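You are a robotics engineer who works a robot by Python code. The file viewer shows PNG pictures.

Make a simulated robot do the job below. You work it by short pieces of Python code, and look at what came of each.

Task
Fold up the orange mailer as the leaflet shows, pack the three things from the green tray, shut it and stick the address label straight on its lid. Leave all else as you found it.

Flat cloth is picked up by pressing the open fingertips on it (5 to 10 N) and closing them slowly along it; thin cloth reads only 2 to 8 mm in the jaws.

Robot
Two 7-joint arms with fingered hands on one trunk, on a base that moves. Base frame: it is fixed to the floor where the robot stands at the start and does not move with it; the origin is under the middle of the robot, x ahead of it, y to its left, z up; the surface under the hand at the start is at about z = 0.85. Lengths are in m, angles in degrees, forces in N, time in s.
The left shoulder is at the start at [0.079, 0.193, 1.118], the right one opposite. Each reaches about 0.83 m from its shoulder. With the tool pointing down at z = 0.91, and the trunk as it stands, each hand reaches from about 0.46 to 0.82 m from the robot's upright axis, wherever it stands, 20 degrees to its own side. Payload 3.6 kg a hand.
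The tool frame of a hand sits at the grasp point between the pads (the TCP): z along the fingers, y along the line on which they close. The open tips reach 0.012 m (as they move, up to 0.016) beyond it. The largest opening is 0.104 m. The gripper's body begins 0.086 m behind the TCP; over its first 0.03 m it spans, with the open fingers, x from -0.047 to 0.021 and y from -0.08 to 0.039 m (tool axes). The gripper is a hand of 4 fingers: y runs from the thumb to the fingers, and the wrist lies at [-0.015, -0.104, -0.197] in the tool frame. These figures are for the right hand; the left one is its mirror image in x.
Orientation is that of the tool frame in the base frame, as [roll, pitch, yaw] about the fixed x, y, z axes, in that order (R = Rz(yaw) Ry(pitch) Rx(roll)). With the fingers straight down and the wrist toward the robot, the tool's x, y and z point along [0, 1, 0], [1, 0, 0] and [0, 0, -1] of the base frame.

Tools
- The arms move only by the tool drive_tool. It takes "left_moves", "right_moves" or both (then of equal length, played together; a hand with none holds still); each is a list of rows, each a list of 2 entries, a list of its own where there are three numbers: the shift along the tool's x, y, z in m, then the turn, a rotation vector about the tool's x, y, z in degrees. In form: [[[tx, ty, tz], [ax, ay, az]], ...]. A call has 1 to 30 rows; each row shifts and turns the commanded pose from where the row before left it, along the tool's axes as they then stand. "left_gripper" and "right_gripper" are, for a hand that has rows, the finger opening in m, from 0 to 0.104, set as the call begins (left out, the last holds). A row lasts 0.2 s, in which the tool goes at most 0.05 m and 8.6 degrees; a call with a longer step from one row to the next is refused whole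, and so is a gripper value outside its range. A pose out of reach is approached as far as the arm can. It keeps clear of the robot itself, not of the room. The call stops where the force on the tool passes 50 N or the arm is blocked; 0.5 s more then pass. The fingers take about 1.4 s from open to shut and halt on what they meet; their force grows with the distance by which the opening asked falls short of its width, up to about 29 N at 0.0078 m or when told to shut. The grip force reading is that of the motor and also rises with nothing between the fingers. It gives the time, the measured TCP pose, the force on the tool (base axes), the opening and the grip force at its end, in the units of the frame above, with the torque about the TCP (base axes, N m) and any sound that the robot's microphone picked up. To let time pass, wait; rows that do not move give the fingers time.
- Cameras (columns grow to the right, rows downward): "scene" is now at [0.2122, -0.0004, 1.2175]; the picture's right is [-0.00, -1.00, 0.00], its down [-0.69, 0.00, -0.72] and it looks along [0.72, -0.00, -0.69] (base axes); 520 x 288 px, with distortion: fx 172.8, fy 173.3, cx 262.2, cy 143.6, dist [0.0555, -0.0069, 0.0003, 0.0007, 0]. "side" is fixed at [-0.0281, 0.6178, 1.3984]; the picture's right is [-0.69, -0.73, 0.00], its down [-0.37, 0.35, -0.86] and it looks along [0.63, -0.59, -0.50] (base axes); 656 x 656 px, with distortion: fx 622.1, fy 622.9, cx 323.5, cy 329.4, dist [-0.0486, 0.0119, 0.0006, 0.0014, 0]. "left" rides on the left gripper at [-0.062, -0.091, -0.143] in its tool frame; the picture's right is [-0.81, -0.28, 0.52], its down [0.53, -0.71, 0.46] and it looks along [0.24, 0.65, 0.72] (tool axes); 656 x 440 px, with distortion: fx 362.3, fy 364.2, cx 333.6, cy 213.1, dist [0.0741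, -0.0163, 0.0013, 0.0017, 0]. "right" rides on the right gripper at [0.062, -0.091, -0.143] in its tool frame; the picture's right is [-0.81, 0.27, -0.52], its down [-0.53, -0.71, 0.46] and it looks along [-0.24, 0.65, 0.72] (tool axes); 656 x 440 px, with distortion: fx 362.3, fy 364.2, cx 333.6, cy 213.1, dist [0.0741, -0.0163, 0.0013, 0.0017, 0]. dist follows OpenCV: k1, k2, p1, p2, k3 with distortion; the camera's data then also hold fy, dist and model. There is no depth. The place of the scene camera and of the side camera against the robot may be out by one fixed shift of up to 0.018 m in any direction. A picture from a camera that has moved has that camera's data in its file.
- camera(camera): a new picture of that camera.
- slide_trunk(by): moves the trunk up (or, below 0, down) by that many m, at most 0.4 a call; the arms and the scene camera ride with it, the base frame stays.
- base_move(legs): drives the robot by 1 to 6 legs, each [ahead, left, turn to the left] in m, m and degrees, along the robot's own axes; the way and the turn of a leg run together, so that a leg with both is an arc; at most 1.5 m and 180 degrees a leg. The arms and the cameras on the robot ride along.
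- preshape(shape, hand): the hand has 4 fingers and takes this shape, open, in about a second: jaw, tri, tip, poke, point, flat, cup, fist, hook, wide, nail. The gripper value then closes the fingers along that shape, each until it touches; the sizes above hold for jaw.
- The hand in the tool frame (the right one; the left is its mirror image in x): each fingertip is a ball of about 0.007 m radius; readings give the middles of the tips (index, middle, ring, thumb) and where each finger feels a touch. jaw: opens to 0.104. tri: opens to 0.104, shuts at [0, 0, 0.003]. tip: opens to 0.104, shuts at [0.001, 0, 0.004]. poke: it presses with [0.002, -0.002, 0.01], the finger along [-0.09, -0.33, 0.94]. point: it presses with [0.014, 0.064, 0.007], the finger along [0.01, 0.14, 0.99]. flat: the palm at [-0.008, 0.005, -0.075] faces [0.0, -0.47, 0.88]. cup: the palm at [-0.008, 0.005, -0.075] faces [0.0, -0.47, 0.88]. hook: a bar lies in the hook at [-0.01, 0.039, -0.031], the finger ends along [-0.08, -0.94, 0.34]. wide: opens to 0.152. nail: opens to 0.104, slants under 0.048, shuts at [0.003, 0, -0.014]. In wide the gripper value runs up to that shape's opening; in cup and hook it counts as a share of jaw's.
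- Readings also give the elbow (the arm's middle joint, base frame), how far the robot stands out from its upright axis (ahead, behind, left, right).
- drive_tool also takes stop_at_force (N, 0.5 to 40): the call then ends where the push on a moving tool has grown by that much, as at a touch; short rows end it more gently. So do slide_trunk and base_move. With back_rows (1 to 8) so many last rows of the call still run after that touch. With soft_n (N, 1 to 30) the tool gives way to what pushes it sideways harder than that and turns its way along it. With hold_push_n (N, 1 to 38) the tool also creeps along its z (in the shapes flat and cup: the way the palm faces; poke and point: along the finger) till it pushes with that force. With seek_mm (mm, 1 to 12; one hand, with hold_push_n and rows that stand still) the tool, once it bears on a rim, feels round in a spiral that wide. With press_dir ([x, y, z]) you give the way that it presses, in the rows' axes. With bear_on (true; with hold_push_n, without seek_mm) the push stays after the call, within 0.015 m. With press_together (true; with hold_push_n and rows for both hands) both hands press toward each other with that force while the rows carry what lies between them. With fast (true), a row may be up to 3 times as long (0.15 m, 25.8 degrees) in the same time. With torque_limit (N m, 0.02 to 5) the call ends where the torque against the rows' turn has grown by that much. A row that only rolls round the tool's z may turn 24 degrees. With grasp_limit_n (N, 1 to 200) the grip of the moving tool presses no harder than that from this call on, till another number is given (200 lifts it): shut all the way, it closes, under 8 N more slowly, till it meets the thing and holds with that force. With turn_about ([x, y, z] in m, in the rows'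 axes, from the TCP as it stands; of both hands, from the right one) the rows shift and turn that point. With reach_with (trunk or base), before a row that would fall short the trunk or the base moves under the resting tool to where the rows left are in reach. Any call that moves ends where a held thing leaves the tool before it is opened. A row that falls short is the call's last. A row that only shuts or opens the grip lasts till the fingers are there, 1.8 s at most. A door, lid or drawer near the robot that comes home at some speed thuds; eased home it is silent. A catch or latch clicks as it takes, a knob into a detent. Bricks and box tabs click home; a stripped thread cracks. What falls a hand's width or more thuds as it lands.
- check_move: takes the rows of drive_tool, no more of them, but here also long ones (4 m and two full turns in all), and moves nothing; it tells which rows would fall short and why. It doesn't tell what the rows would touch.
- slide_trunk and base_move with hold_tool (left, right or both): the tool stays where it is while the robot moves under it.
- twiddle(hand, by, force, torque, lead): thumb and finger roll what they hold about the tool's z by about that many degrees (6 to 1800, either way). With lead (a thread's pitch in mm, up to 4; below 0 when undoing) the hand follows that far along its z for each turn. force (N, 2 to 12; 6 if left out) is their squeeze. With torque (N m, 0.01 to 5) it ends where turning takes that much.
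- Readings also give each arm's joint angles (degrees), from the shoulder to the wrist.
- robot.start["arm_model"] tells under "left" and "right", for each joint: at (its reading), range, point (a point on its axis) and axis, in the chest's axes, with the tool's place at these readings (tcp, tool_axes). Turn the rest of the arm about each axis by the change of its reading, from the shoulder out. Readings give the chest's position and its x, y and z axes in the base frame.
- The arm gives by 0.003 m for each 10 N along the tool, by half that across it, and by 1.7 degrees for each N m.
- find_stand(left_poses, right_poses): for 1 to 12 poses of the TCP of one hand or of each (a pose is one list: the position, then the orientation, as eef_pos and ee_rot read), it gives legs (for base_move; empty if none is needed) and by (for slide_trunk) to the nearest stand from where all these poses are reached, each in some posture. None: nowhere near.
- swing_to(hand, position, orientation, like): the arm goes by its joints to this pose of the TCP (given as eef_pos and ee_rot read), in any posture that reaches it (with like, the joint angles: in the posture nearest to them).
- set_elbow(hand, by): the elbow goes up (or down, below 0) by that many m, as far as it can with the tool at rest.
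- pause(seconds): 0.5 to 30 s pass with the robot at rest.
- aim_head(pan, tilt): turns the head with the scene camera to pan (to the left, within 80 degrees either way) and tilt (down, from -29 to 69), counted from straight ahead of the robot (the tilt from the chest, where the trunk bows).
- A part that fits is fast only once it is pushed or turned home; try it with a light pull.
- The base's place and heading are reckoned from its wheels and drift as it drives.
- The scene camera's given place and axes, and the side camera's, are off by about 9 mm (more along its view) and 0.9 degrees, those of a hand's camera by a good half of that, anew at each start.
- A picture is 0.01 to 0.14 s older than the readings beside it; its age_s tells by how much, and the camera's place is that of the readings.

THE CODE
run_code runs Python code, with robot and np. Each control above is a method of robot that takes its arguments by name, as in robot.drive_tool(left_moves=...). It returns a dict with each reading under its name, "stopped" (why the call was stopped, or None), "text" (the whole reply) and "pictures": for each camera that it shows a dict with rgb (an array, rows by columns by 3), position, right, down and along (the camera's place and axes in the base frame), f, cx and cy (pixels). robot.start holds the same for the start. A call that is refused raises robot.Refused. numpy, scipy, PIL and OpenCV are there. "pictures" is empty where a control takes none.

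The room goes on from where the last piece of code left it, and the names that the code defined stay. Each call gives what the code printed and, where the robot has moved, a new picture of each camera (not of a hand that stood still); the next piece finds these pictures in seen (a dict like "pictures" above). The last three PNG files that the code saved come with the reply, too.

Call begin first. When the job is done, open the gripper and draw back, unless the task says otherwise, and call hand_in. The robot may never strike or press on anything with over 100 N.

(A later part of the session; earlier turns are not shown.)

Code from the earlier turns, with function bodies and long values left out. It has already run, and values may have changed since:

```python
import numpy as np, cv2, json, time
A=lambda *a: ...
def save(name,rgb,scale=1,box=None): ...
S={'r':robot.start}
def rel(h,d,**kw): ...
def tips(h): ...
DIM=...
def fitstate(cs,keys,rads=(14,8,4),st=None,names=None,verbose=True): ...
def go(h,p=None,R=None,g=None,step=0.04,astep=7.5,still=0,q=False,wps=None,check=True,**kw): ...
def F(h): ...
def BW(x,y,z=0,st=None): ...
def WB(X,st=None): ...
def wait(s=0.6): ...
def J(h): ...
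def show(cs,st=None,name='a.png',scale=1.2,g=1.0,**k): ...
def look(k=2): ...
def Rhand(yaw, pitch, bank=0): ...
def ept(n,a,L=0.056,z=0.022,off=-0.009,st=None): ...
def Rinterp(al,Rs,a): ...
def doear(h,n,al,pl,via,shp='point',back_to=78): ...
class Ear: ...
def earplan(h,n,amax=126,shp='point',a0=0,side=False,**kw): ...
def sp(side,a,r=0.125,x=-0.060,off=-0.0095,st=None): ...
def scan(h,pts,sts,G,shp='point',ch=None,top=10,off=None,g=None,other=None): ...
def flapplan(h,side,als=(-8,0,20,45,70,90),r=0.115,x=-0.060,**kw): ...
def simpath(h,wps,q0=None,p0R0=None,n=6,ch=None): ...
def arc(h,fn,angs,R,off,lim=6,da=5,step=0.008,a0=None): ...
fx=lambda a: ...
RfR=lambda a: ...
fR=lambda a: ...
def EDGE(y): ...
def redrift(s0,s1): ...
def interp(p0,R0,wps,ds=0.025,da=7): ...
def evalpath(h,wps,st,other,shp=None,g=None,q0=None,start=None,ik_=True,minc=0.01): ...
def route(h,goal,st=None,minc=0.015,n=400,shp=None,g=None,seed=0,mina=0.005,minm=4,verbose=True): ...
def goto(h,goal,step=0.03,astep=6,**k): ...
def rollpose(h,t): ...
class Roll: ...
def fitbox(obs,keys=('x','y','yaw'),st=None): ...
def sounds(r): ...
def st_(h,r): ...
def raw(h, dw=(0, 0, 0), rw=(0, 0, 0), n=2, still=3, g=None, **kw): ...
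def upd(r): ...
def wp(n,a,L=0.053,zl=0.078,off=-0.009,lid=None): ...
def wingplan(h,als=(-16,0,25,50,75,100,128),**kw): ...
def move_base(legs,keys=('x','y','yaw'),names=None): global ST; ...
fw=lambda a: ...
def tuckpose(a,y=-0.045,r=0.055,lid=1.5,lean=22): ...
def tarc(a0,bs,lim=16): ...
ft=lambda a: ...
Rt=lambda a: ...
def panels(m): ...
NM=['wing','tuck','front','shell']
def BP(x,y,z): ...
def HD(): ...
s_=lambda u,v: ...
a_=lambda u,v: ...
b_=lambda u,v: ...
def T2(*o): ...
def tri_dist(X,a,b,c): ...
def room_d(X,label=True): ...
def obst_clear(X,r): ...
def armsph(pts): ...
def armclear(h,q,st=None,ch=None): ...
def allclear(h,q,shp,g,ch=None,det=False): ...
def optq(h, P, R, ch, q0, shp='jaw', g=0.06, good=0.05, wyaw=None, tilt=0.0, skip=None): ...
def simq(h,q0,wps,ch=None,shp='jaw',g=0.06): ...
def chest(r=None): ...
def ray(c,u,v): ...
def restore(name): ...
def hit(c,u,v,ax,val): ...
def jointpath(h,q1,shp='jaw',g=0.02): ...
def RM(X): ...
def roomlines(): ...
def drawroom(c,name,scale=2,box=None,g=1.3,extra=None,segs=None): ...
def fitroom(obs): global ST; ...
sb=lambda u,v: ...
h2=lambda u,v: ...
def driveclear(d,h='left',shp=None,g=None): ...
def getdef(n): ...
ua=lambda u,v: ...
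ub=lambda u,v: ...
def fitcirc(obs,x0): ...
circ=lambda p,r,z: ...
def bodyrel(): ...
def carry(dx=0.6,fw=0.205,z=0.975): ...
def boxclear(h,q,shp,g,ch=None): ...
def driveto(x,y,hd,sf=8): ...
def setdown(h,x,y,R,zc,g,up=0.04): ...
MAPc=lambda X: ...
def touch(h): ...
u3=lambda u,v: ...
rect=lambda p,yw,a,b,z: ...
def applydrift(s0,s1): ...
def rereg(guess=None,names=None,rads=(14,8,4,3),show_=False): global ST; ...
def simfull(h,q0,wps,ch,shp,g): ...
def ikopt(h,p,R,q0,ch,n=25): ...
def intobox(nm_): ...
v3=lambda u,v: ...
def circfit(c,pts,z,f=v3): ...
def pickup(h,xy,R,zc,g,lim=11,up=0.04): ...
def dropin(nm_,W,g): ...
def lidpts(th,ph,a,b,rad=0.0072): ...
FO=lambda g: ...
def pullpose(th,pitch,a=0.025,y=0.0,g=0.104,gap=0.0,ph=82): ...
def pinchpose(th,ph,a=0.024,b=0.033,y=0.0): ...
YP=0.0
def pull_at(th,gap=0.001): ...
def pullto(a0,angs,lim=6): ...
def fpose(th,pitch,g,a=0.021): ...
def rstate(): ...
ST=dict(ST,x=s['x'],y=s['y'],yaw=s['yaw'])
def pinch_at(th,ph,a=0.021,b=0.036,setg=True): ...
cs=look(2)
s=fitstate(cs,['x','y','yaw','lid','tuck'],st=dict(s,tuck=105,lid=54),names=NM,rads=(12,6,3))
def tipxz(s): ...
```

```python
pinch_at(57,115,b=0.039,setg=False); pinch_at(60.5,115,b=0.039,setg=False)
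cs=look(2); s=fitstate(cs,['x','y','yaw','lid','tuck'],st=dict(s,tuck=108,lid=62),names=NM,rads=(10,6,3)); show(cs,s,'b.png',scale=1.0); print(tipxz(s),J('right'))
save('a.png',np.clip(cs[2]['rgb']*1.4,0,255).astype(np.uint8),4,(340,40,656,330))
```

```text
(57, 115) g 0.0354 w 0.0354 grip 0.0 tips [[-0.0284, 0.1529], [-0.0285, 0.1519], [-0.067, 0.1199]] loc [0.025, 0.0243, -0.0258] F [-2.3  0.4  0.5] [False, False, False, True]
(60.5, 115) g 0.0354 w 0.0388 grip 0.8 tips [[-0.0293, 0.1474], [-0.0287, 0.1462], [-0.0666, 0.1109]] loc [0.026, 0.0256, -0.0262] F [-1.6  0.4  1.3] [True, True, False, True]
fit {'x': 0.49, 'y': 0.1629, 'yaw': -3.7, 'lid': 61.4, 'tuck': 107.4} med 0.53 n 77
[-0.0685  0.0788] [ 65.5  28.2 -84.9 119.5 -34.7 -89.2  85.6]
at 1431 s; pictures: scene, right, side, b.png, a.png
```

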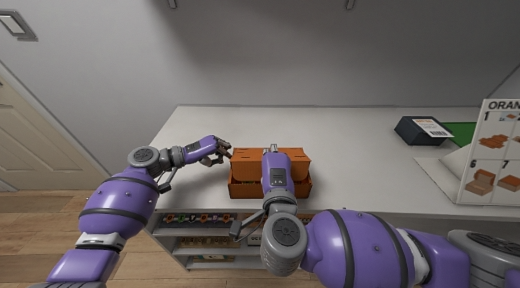

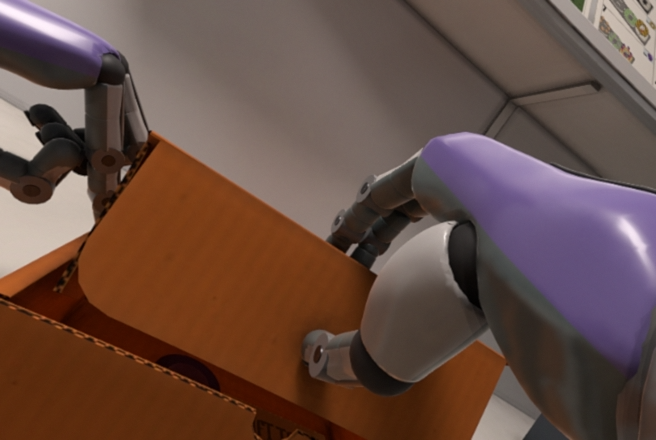

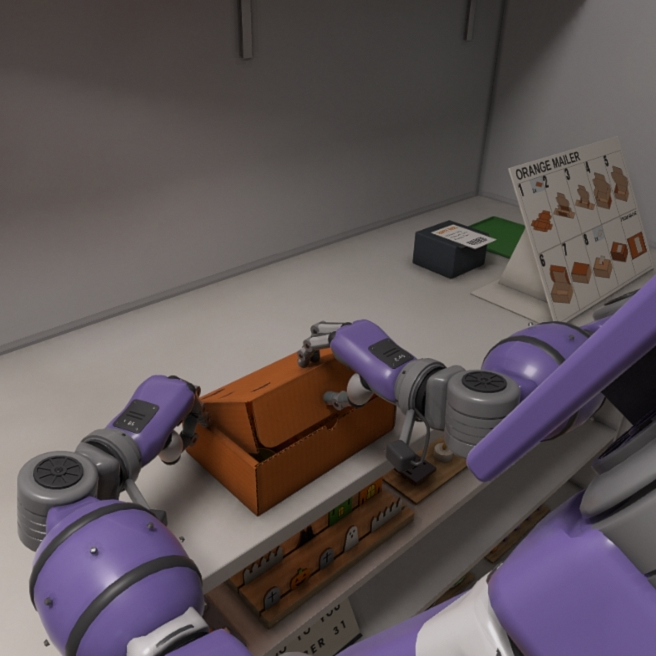

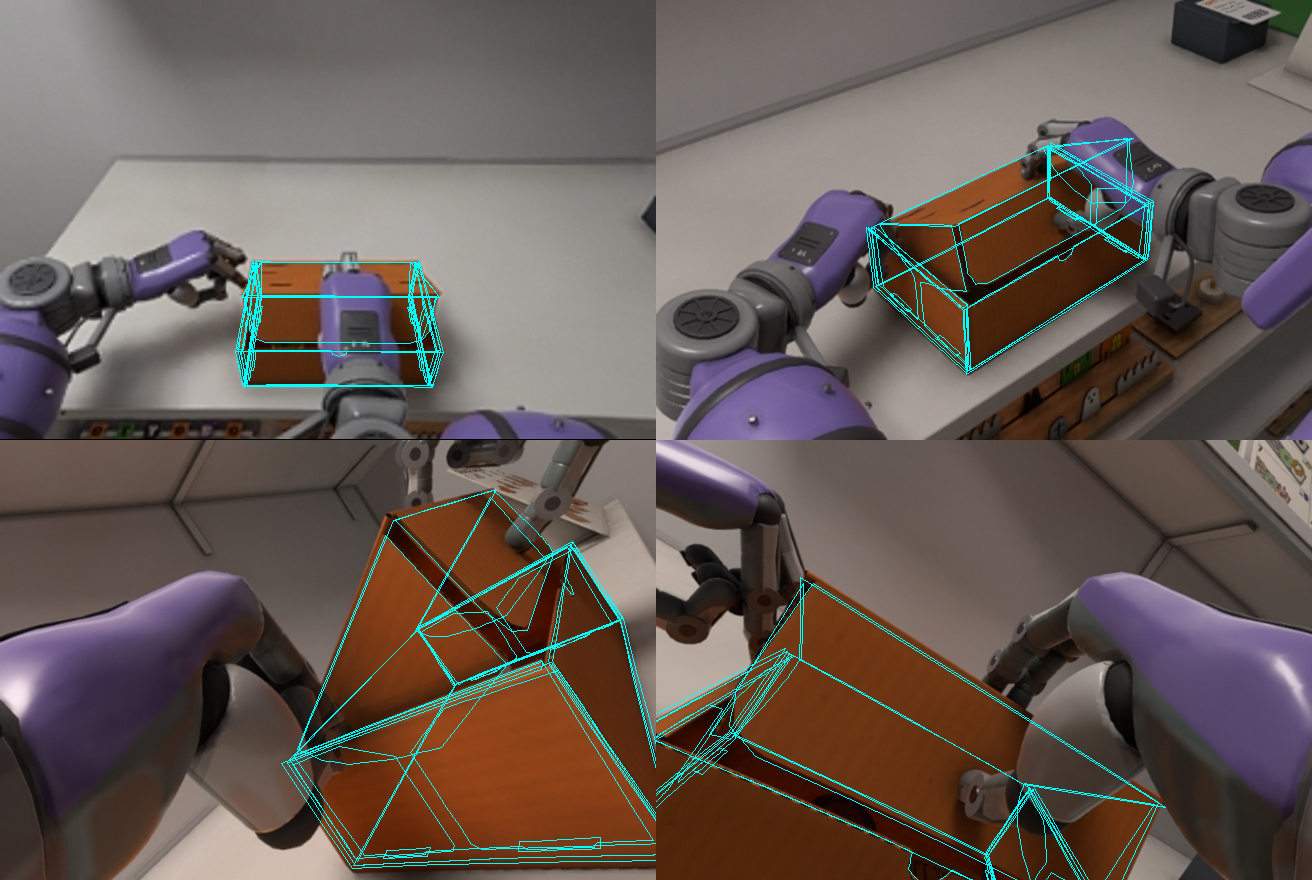

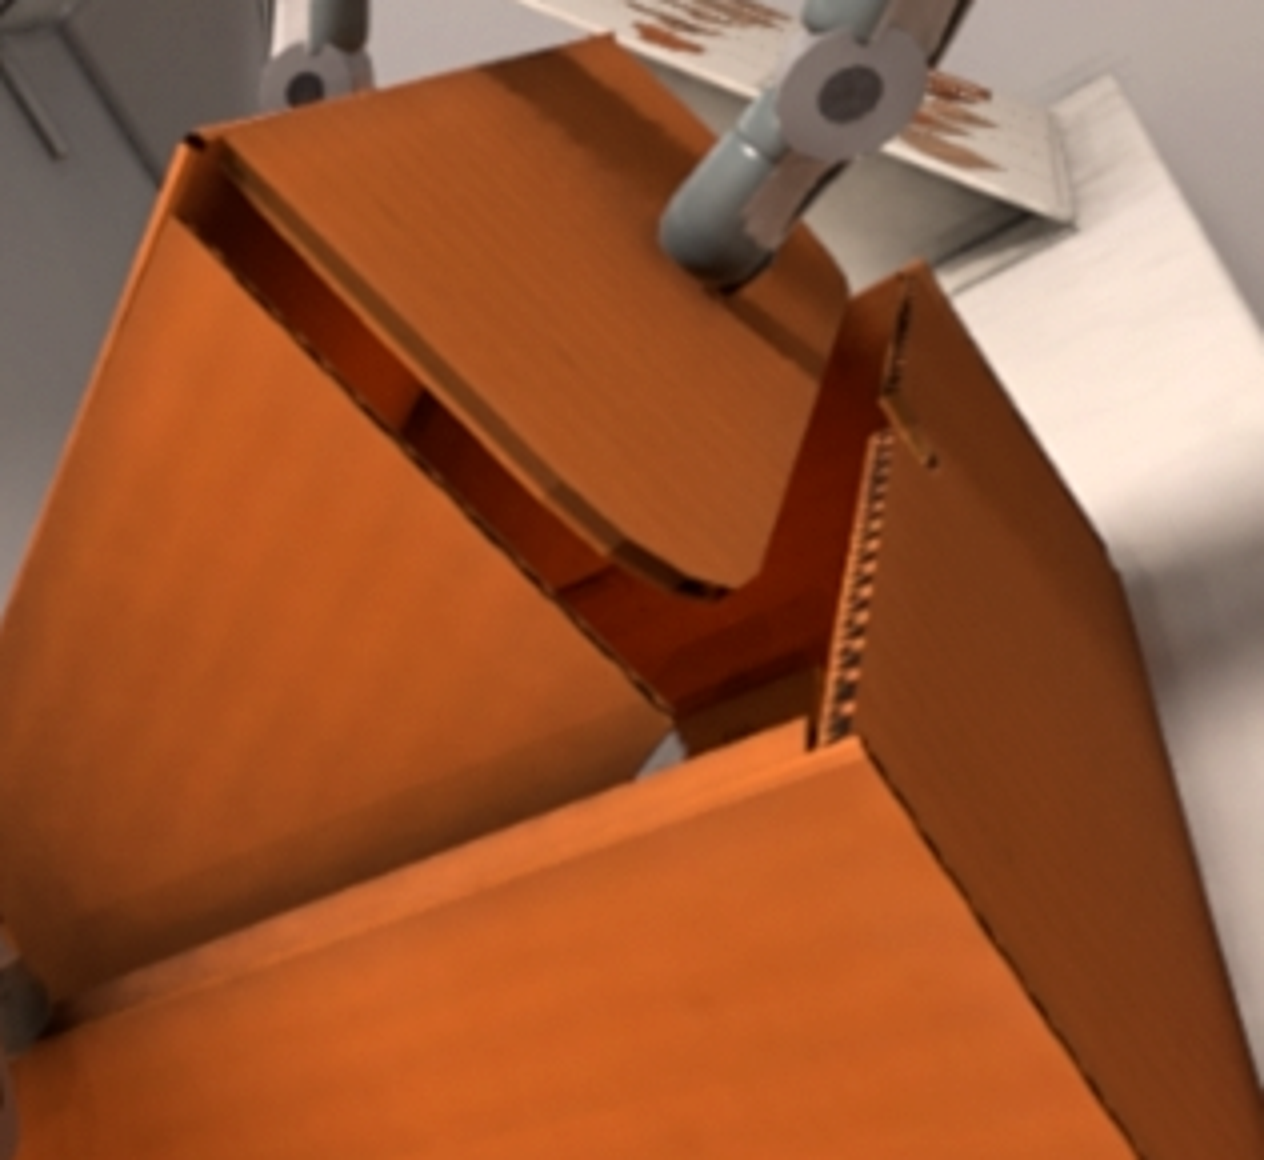

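```python
pinch_at(64,114.5,b=0.039,setg=False); pinch_at(68,113,b=0.0385,setg=False)
cs=look(2); s=fitstate(cs,['x','y','yaw','lid','tuck'],st=dict(s,tuck=106,lid=69),names=NM,rads=(10,6,3)); show(cs,s,'b.png',scale=1.0); print(tipxz(s),J('right'))
save('a.png',np.clip(cs[2]['rgb']*1.4,0,255).astype(np.uint8),4,(340,40,656,330))
```

```text
(64, 114.5) g 0.0356 w 0.0344 grip 0.9 tips [[-0.0382, 0.1373], [-0.0369, 0.138], [-0.0715, 0.1011]] loc [0.0233, 0.0246, -0.0259] F [-0.7 -0.8  1.5] [True, False, False, True]
(68, 113) g 0.0357 w 0.0371 grip 1.9 tips [[-0.0387, 0.1313], [-0.0379, 0.1324], [-0.0696, 0.0929]] loc [0.0233, 0.0248, -0.0259] F [-2.1 -0.6  1.2] [True, False, False, True]
fit {'x': 0.4897, 'y': 0.1634, 'yaw': -3.8, 'lid': 69.2, 'tuck': 105.8} med 0.41 n 58
[-0.0697  0.0593] [ 62.8  27.6 -89.2 115.4 -45.1 -88.8  91.4]
at 1435 s; pictures: scene, right, side, b.png, a.png
```

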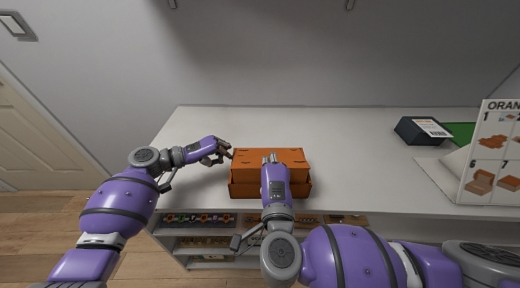

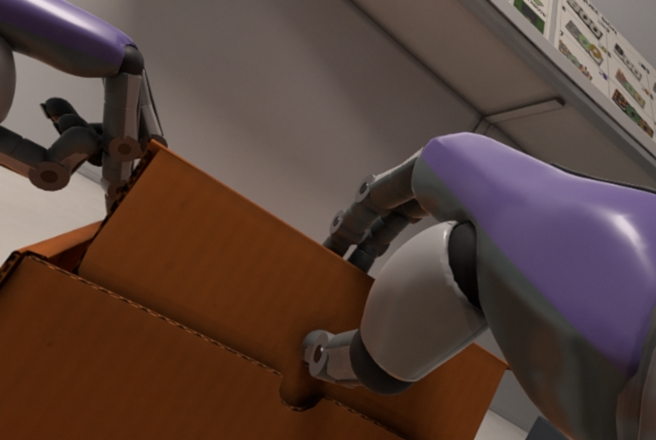

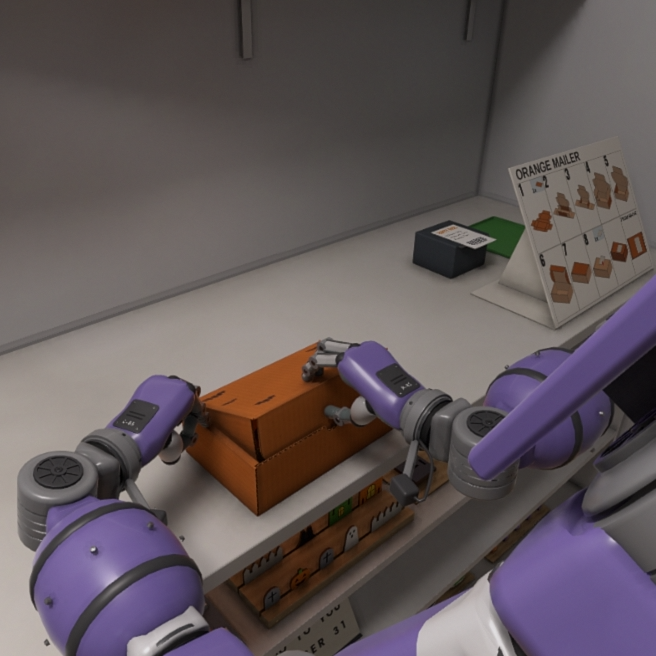

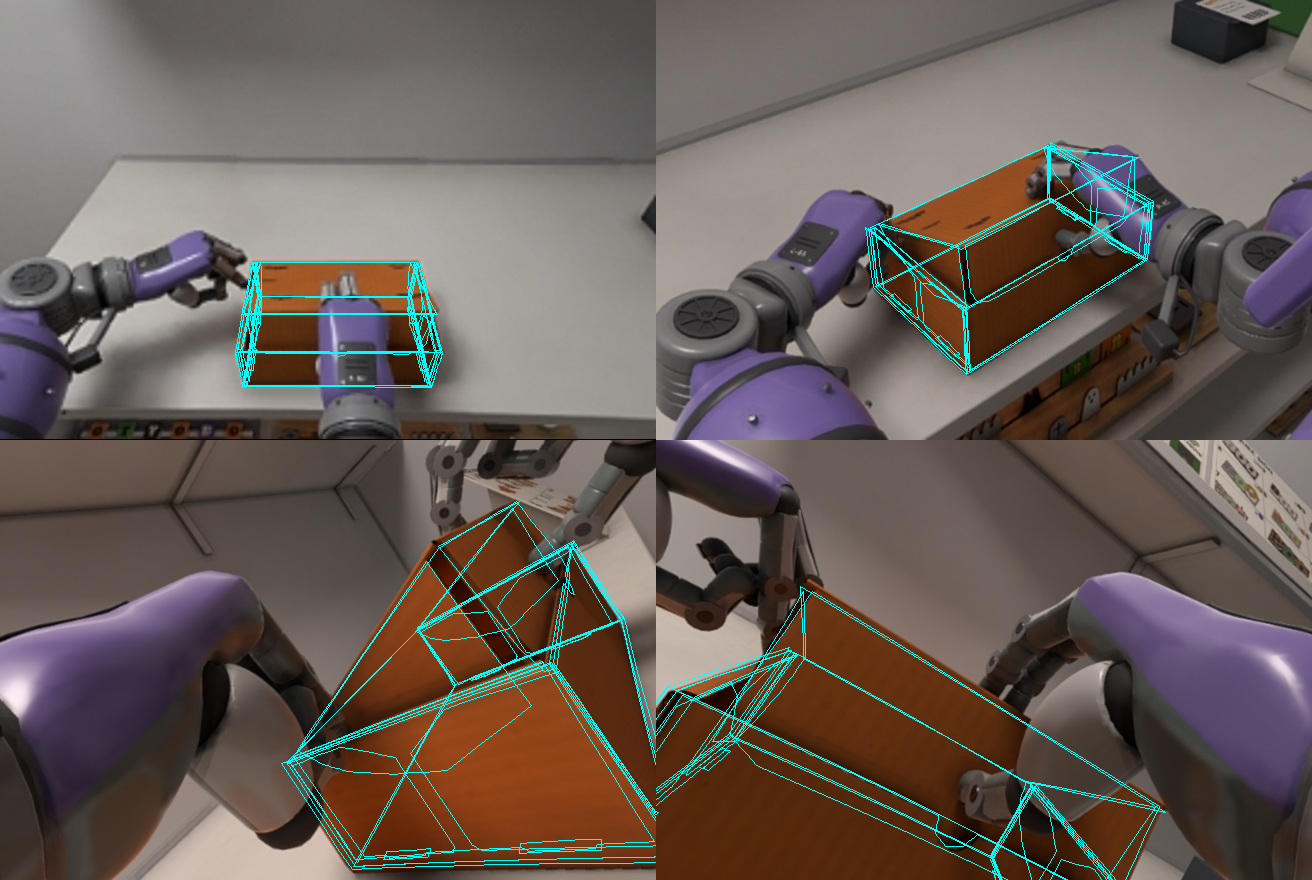

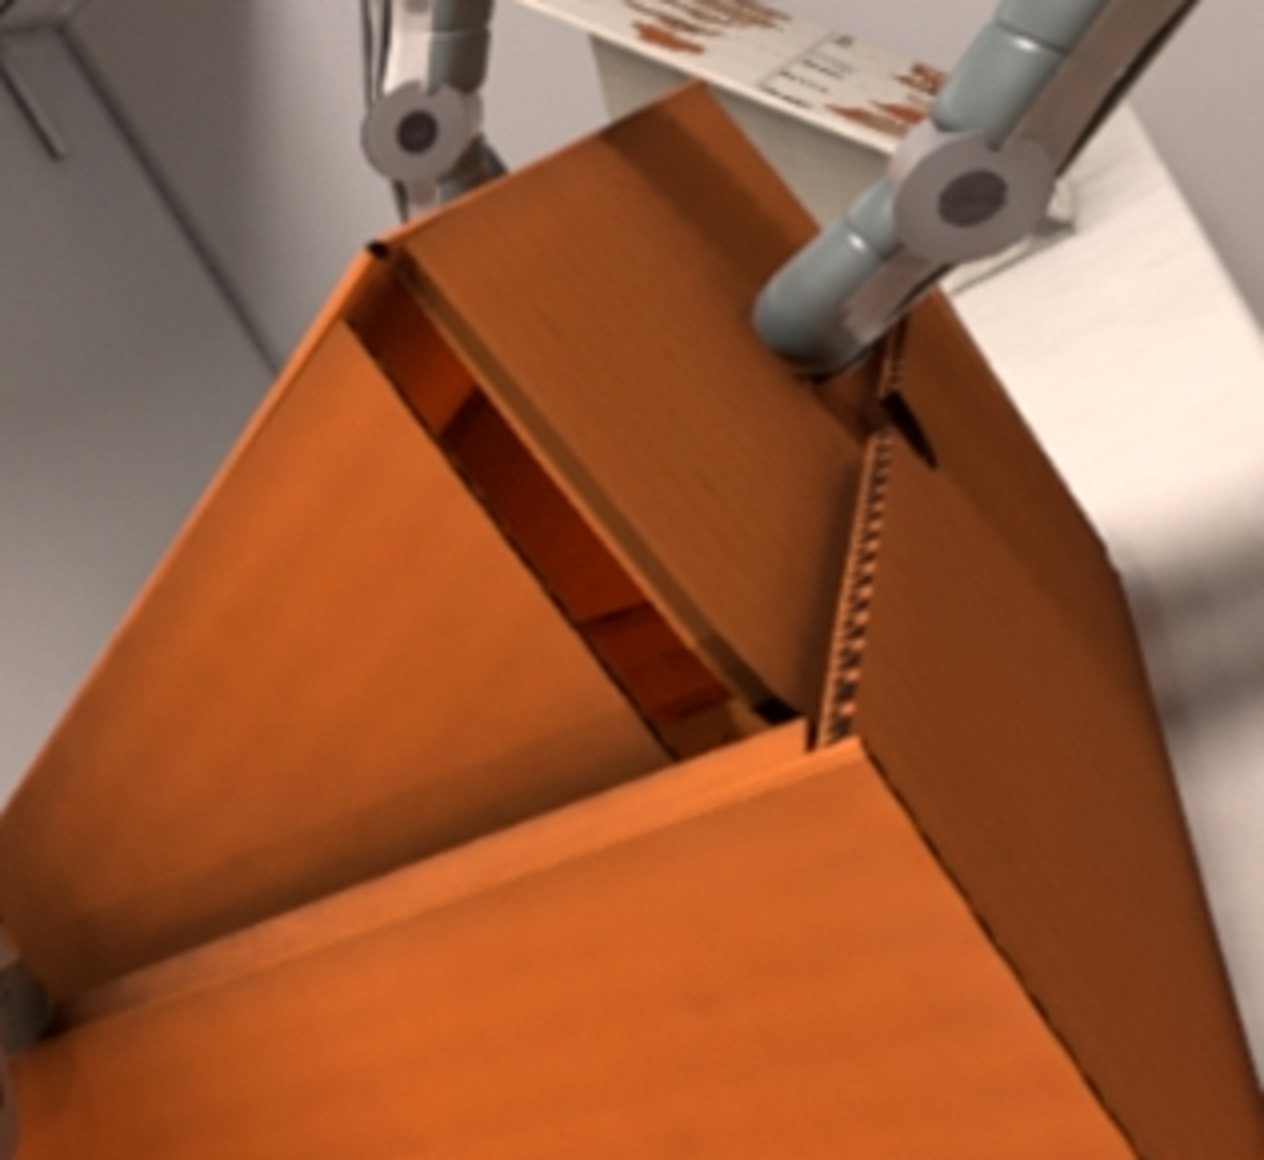

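```python
ST=dict(ST,x=s['x'],y=s['y'],yaw=s['yaw'])
go('right',wps=[fpose(69,pi,0.034,a=0.0225) for pi in (44,36,30,24)],step=0.004,astep=3,still=2,q=True); rstate()
for th in (74,79,84):
    go('right',*fpose(th,24,0.034,a=0.0225),step=0.003,still=3,q=True); print(th,end=' '); rstate()
    if np.linalg.norm(F('right'))>9: break
cs=look(2); s=fitstate(cs,['x','y','yaw','lid'],st=dict(s,tuck=95,lid=84),names=NM,rads=(10,6,3)); show(cs,s,'b.png',scale=1.0)
save('a.png',np.clip(cs[2]['rgb']*1.4,0,255).astype(np.uint8),4,(340,40,656,330))
```

```text
w 0.0378 grip 0.1 tips [[-0.0398, 0.1288], [-0.0387, 0.1296], [-0.0866, 0.1094]] loc [0.0253, 0.0266, -0.0254] F [ 0.  -0.1  0.4] []
74 w 0.0377 grip 0.1 tips [[-0.0421, 0.1187], [-0.042, 0.12], [-0.0891, 0.0998]] loc [0.0253, 0.0258, -0.0254] F [1.4 0.  0.8] [False, True, False, False]
79 w 0.0376 grip 0.1 tips [[-0.0471, 0.1095], [-0.0476, 0.1109], [-0.094, 0.0904]] loc [0.0253, 0.0254, -0.0254] F [ 0.  -0.9  1.6] [False, True, False, False]
84 w 0.0372 grip 0.1 tips [[-0.0493, 0.0956], [-0.0498, 0.0962], [-0.0962, 0.0762]] loc [0.0253, 0.0252, -0.0254] F [ 0.3 -0.8  2.1] [False, True, False, False]
fit {'x': 0.4928, 'y': 0.1635, 'yaw': -2.5, 'lid': 89.0} med 0.28 n 39
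at 1443 s; pictures: scene, right, side, b.png, a.png
```

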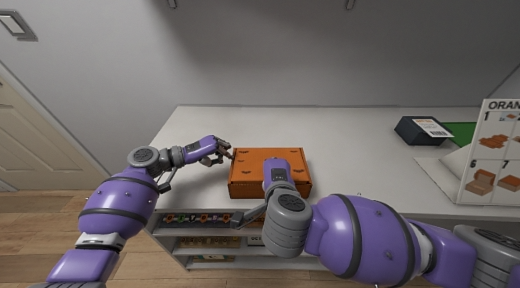

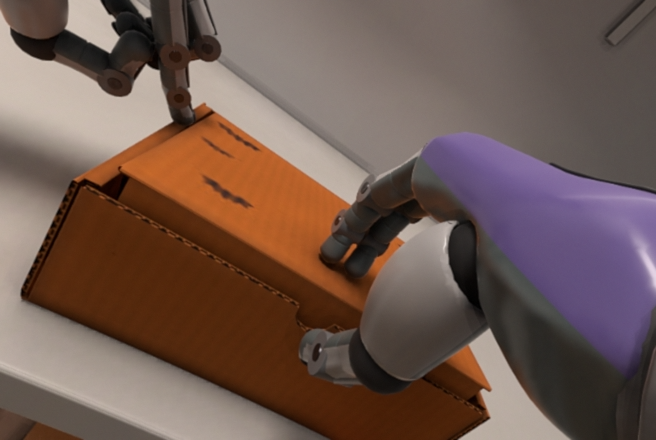

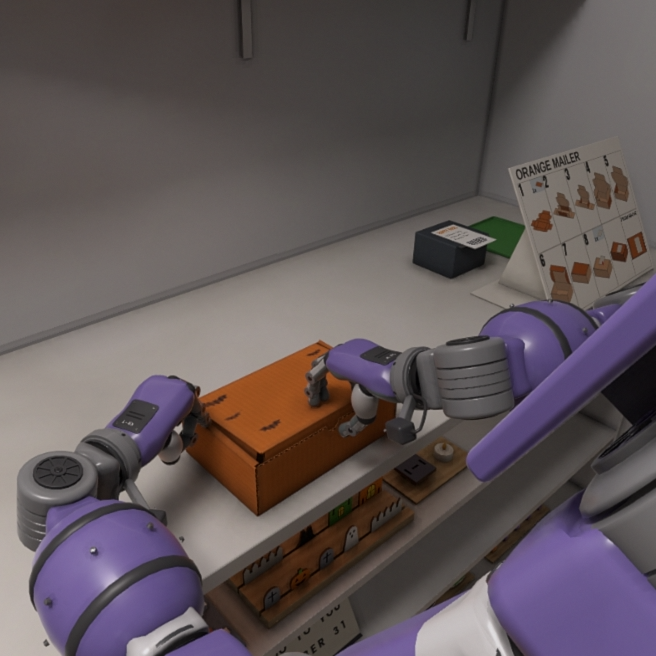

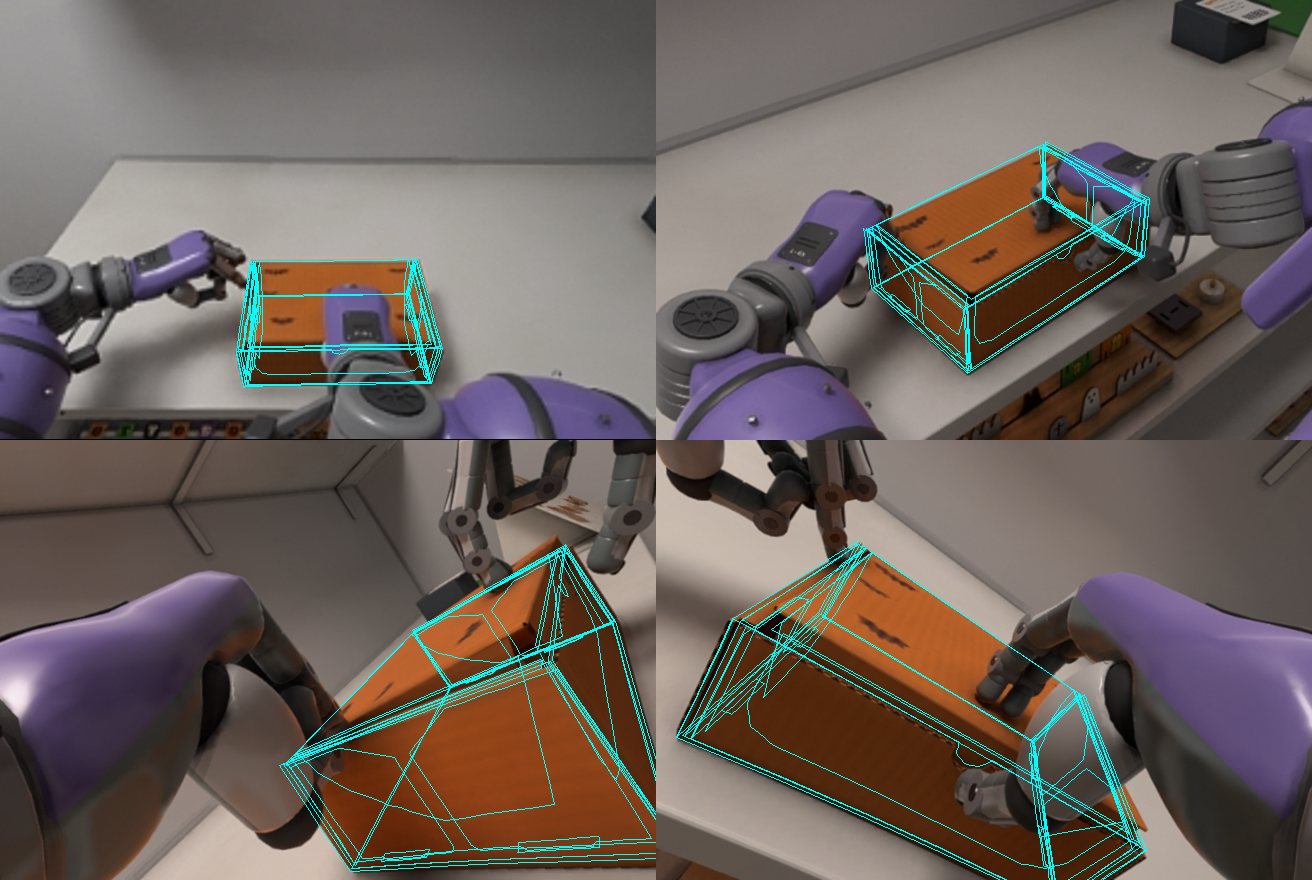

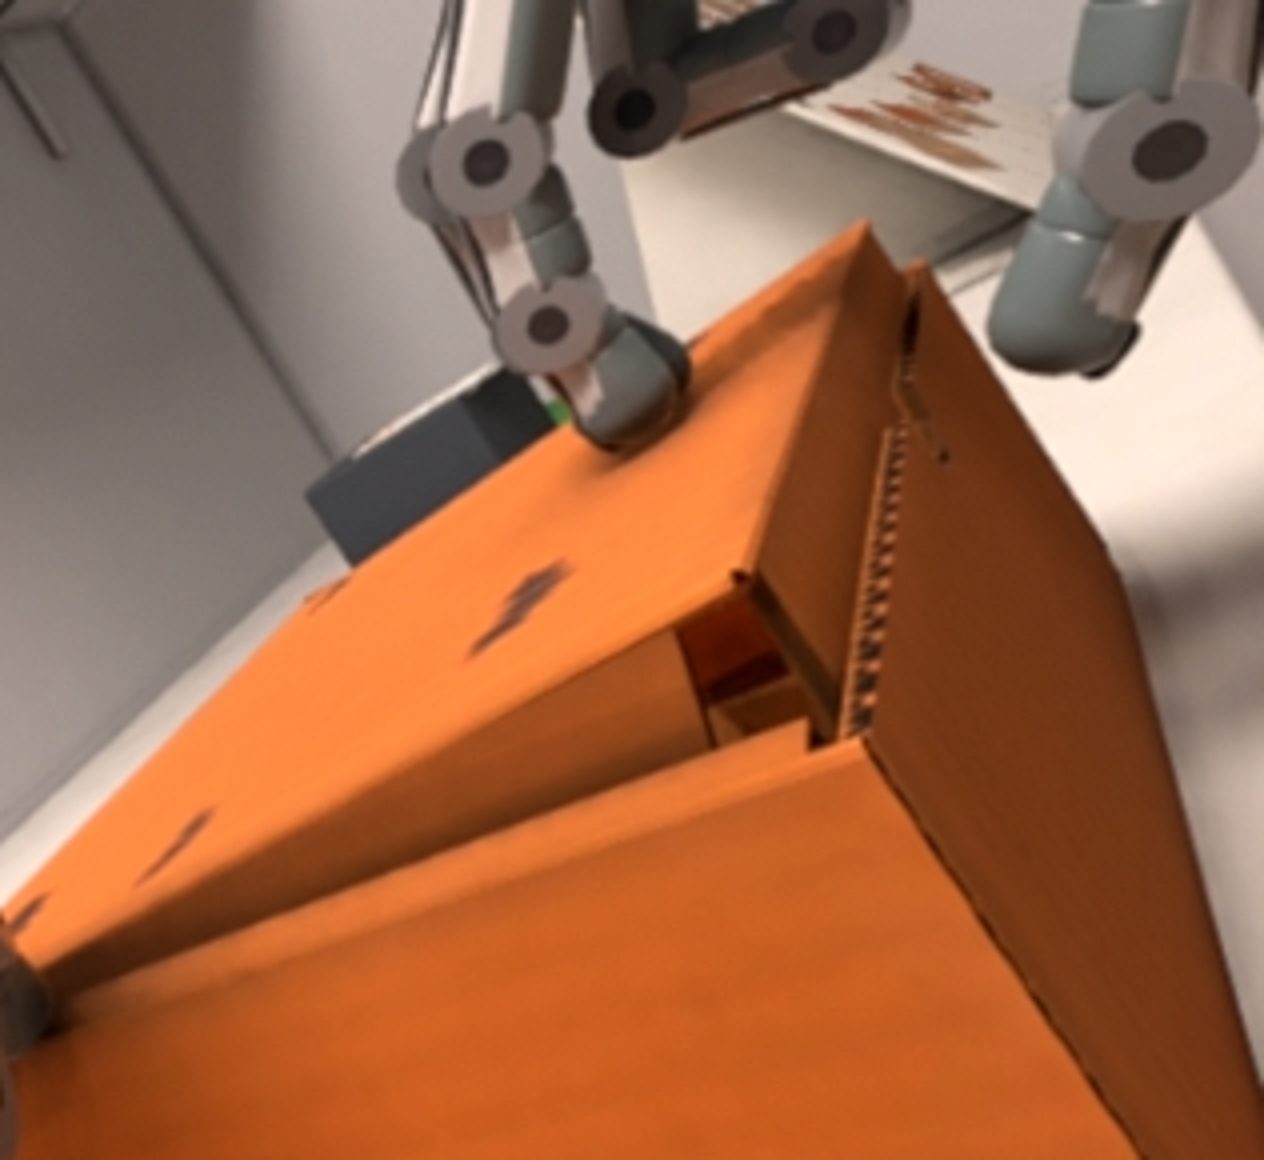

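```python
for th in (87,89,90.5,92):
    r=go('right',*fpose(th,24,0.034,a=0.0225),step=0.001,stop_at_force=6,q=True); wait(0.6); print(th,end=' '); rstate()
    if r['stopped'] or np.linalg.norm(F('right'))>7: break
cs=look(2); s=fitstate(cs,['x','y','yaw'],st=dict(ST,tuck=90,lid=90),names=['shell'],rads=(6,3)); show(cs,s,'b.png',scale=1.0,only=['shellF','shellL','shellR','lid'])
save('a.png',np.clip(cs[2]['rgb']*1.4,0,255).astype(np.uint8),4,(340,40,656,330))
```

```text
87 w 0.038 grip 0.1 tips [[-0.0503, 0.0906], [-0.0502, 0.0916], [-0.0973, 0.0714]] loc [0.0253, 0.0258, -0.0254] F [1.6 0.5 2.1] [False, True, False, False]
89 w 0.0377 grip 0.2 tips [[-0.0487, 0.087], [-0.0493, 0.0875], [-0.0956, 0.0677]] loc [0.0253, 0.0249, -0.0254] F [-1.4 -0.6 -0.4] []
90.5 w 0.0375 grip 0.1 tips [[-0.0519, 0.0844], [-0.0526, 0.0849], [-0.099, 0.0654]] loc [0.0253, 0.0249, -0.0254] F [0.6 0.4 2.2] [False, True, False, False]
92 w 0.0371 grip 0.0 tips [[-0.0516, 0.0804], [-0.0517, 0.0811], [-0.0985, 0.0611]] loc [0.0253, 0.0254, -0.0254] F [-1.8 -0.9  7.4] [False, True, False, False]
fit {'x': 0.4957, 'y': 0.1634, 'yaw': -1.3} med 0.29 n 34
at 1451 s; pictures: scene, right, side, b.png, a.png
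```

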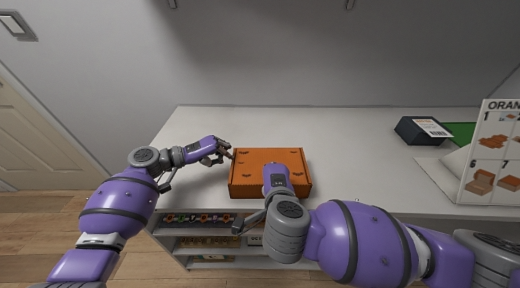

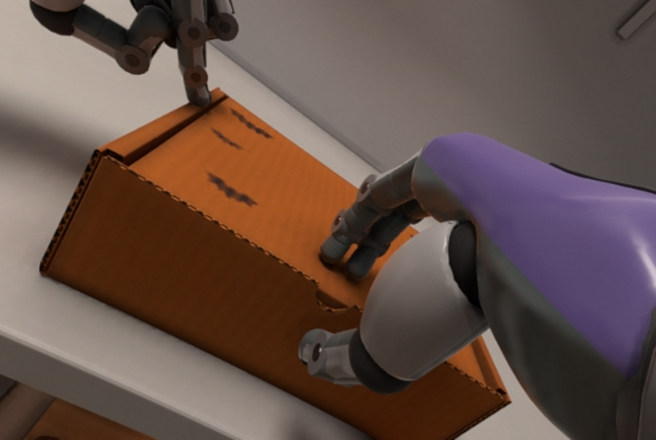

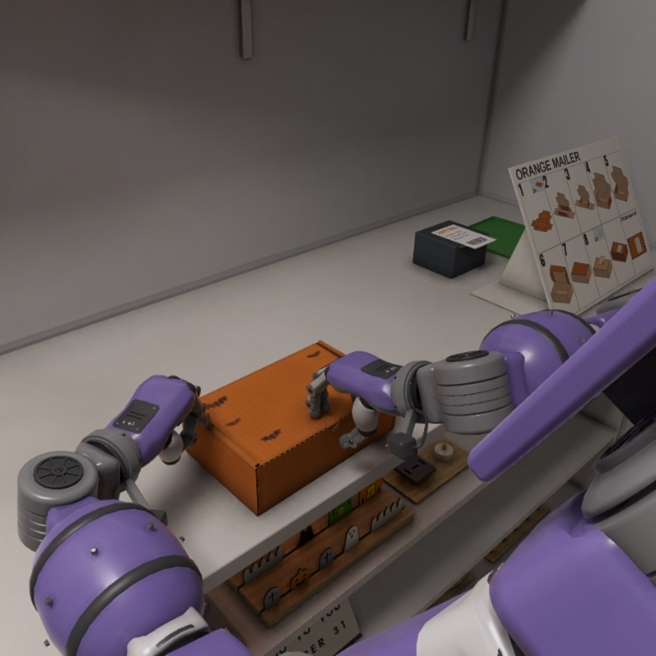

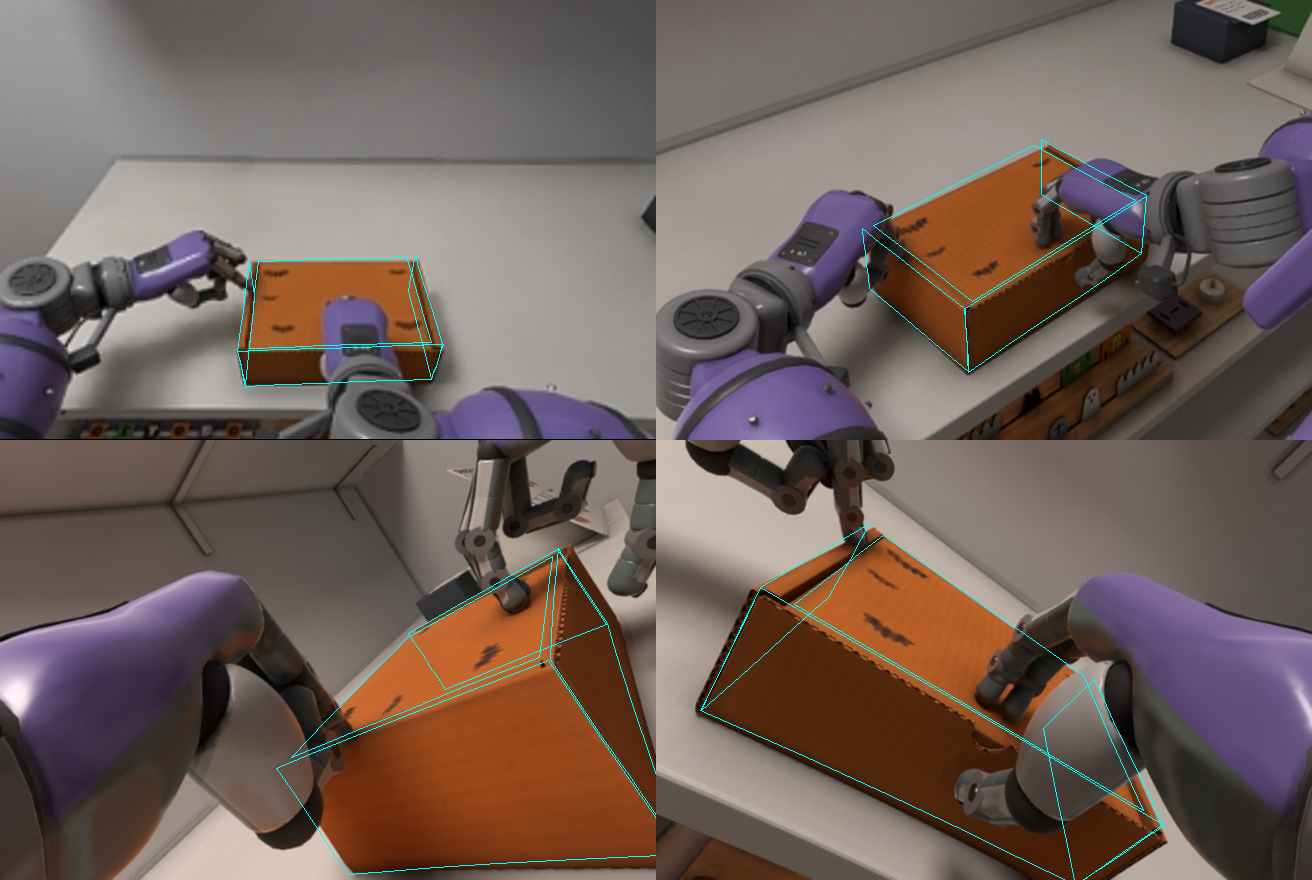

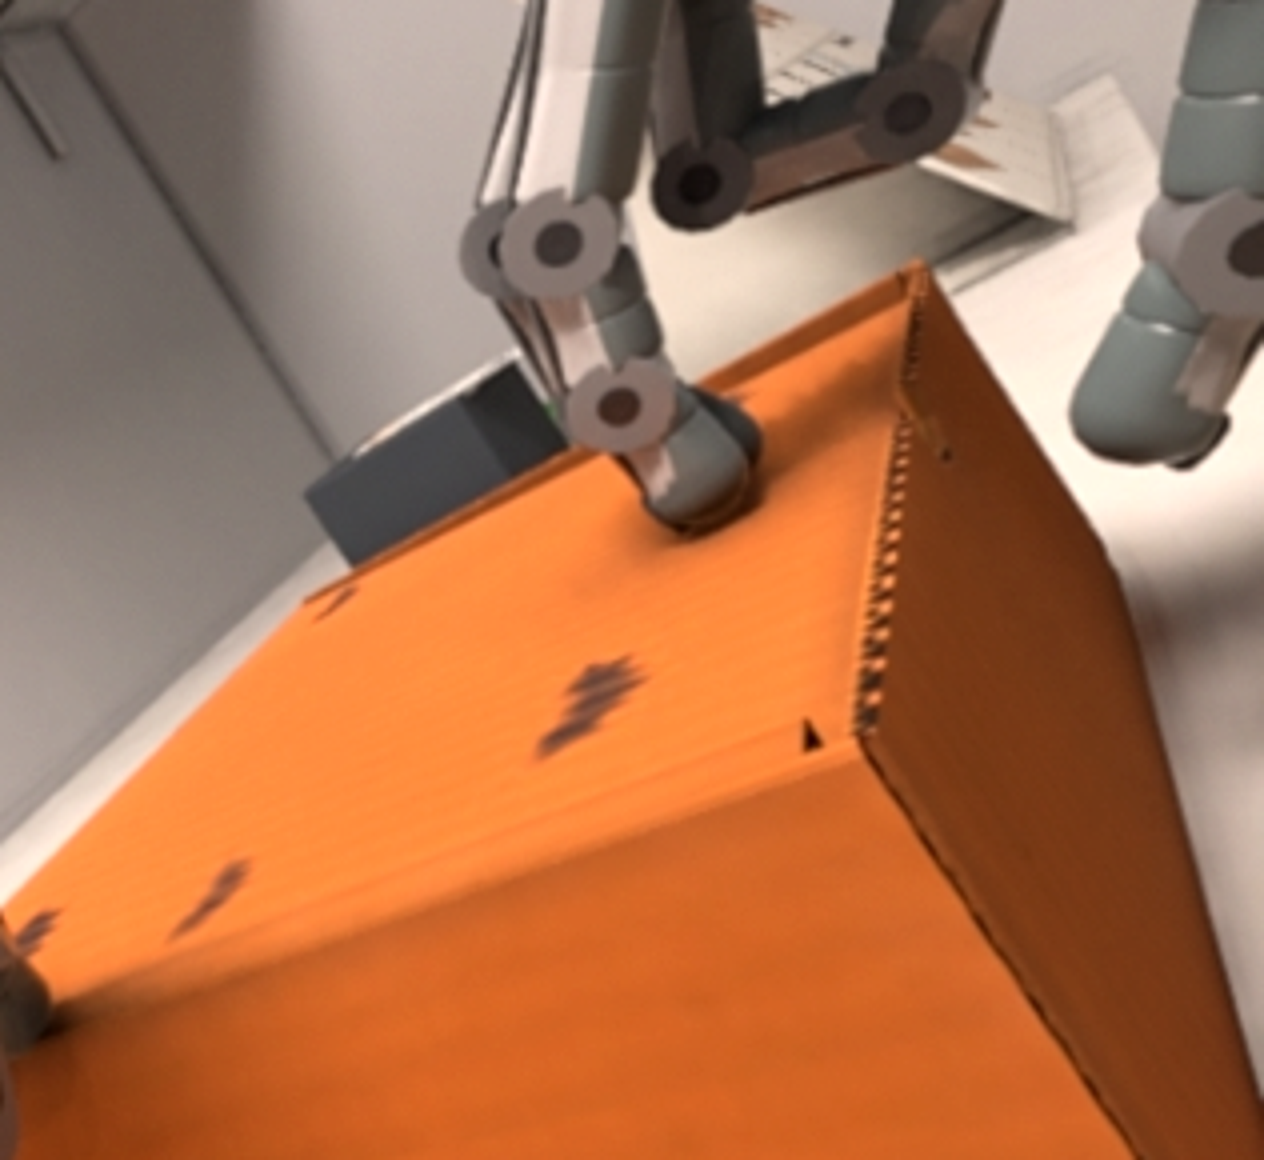

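```python
wait(4); rstate()
for dz in (0.003,0.003,0.004,0.02):
    rel('right',(0,0,dz),step=0.002,still=2,q=True); rstate()
wait(3)
cs=look(2); save('a.png',np.clip(cs[2]['rgb']*1.2,0,255).astype(np.uint8),4,(340,40,656,330)); save('b.png',np.clip(cs[3]['rgb']*1.3,0,255).astype(np.uint8),2)
```

```text
w 0.0379 grip 0.0 tips [[-0.0515, 0.0799], [-0.0508, 0.0804], [-0.0984, 0.0606]] loc [0.0253, 0.0261, -0.0254] F [-1.9  0.5  4. ] [False, True, False, False]
w 0.037 grip 0.1 tips [[-0.0508, 0.0803], [-0.0509, 0.0797], [-0.0977, 0.0612]] loc [0.0253, 0.0248, -0.0254] F [ 0.7  0.2 -0.5] []
w 0.0381 grip 0.1 tips [[-0.0495, 0.085], [-0.0497, 0.0852], [-0.0964, 0.0659]] loc [0.0253, 0.0251, -0.0254] F [ 0.7 -0.2 -1.1] []
w 0.0381 grip 0.1 tips [[-0.0508, 0.087], [-0.051, 0.0872], [-0.0978, 0.0679]] loc [0.0253, 0.0251, -0.0254] F [ 0.  -0.7  0.5] []
w 0.0381 grip 0.1 tips [[-0.051, 0.1071], [-0.0512, 0.1073], [-0.0979, 0.088]] loc [0.0253, 0.0251, -0.0254] F [0.1 0.1 0.2] []
at 1463 s; pictures: scene, right, side, a.png, b.png
```

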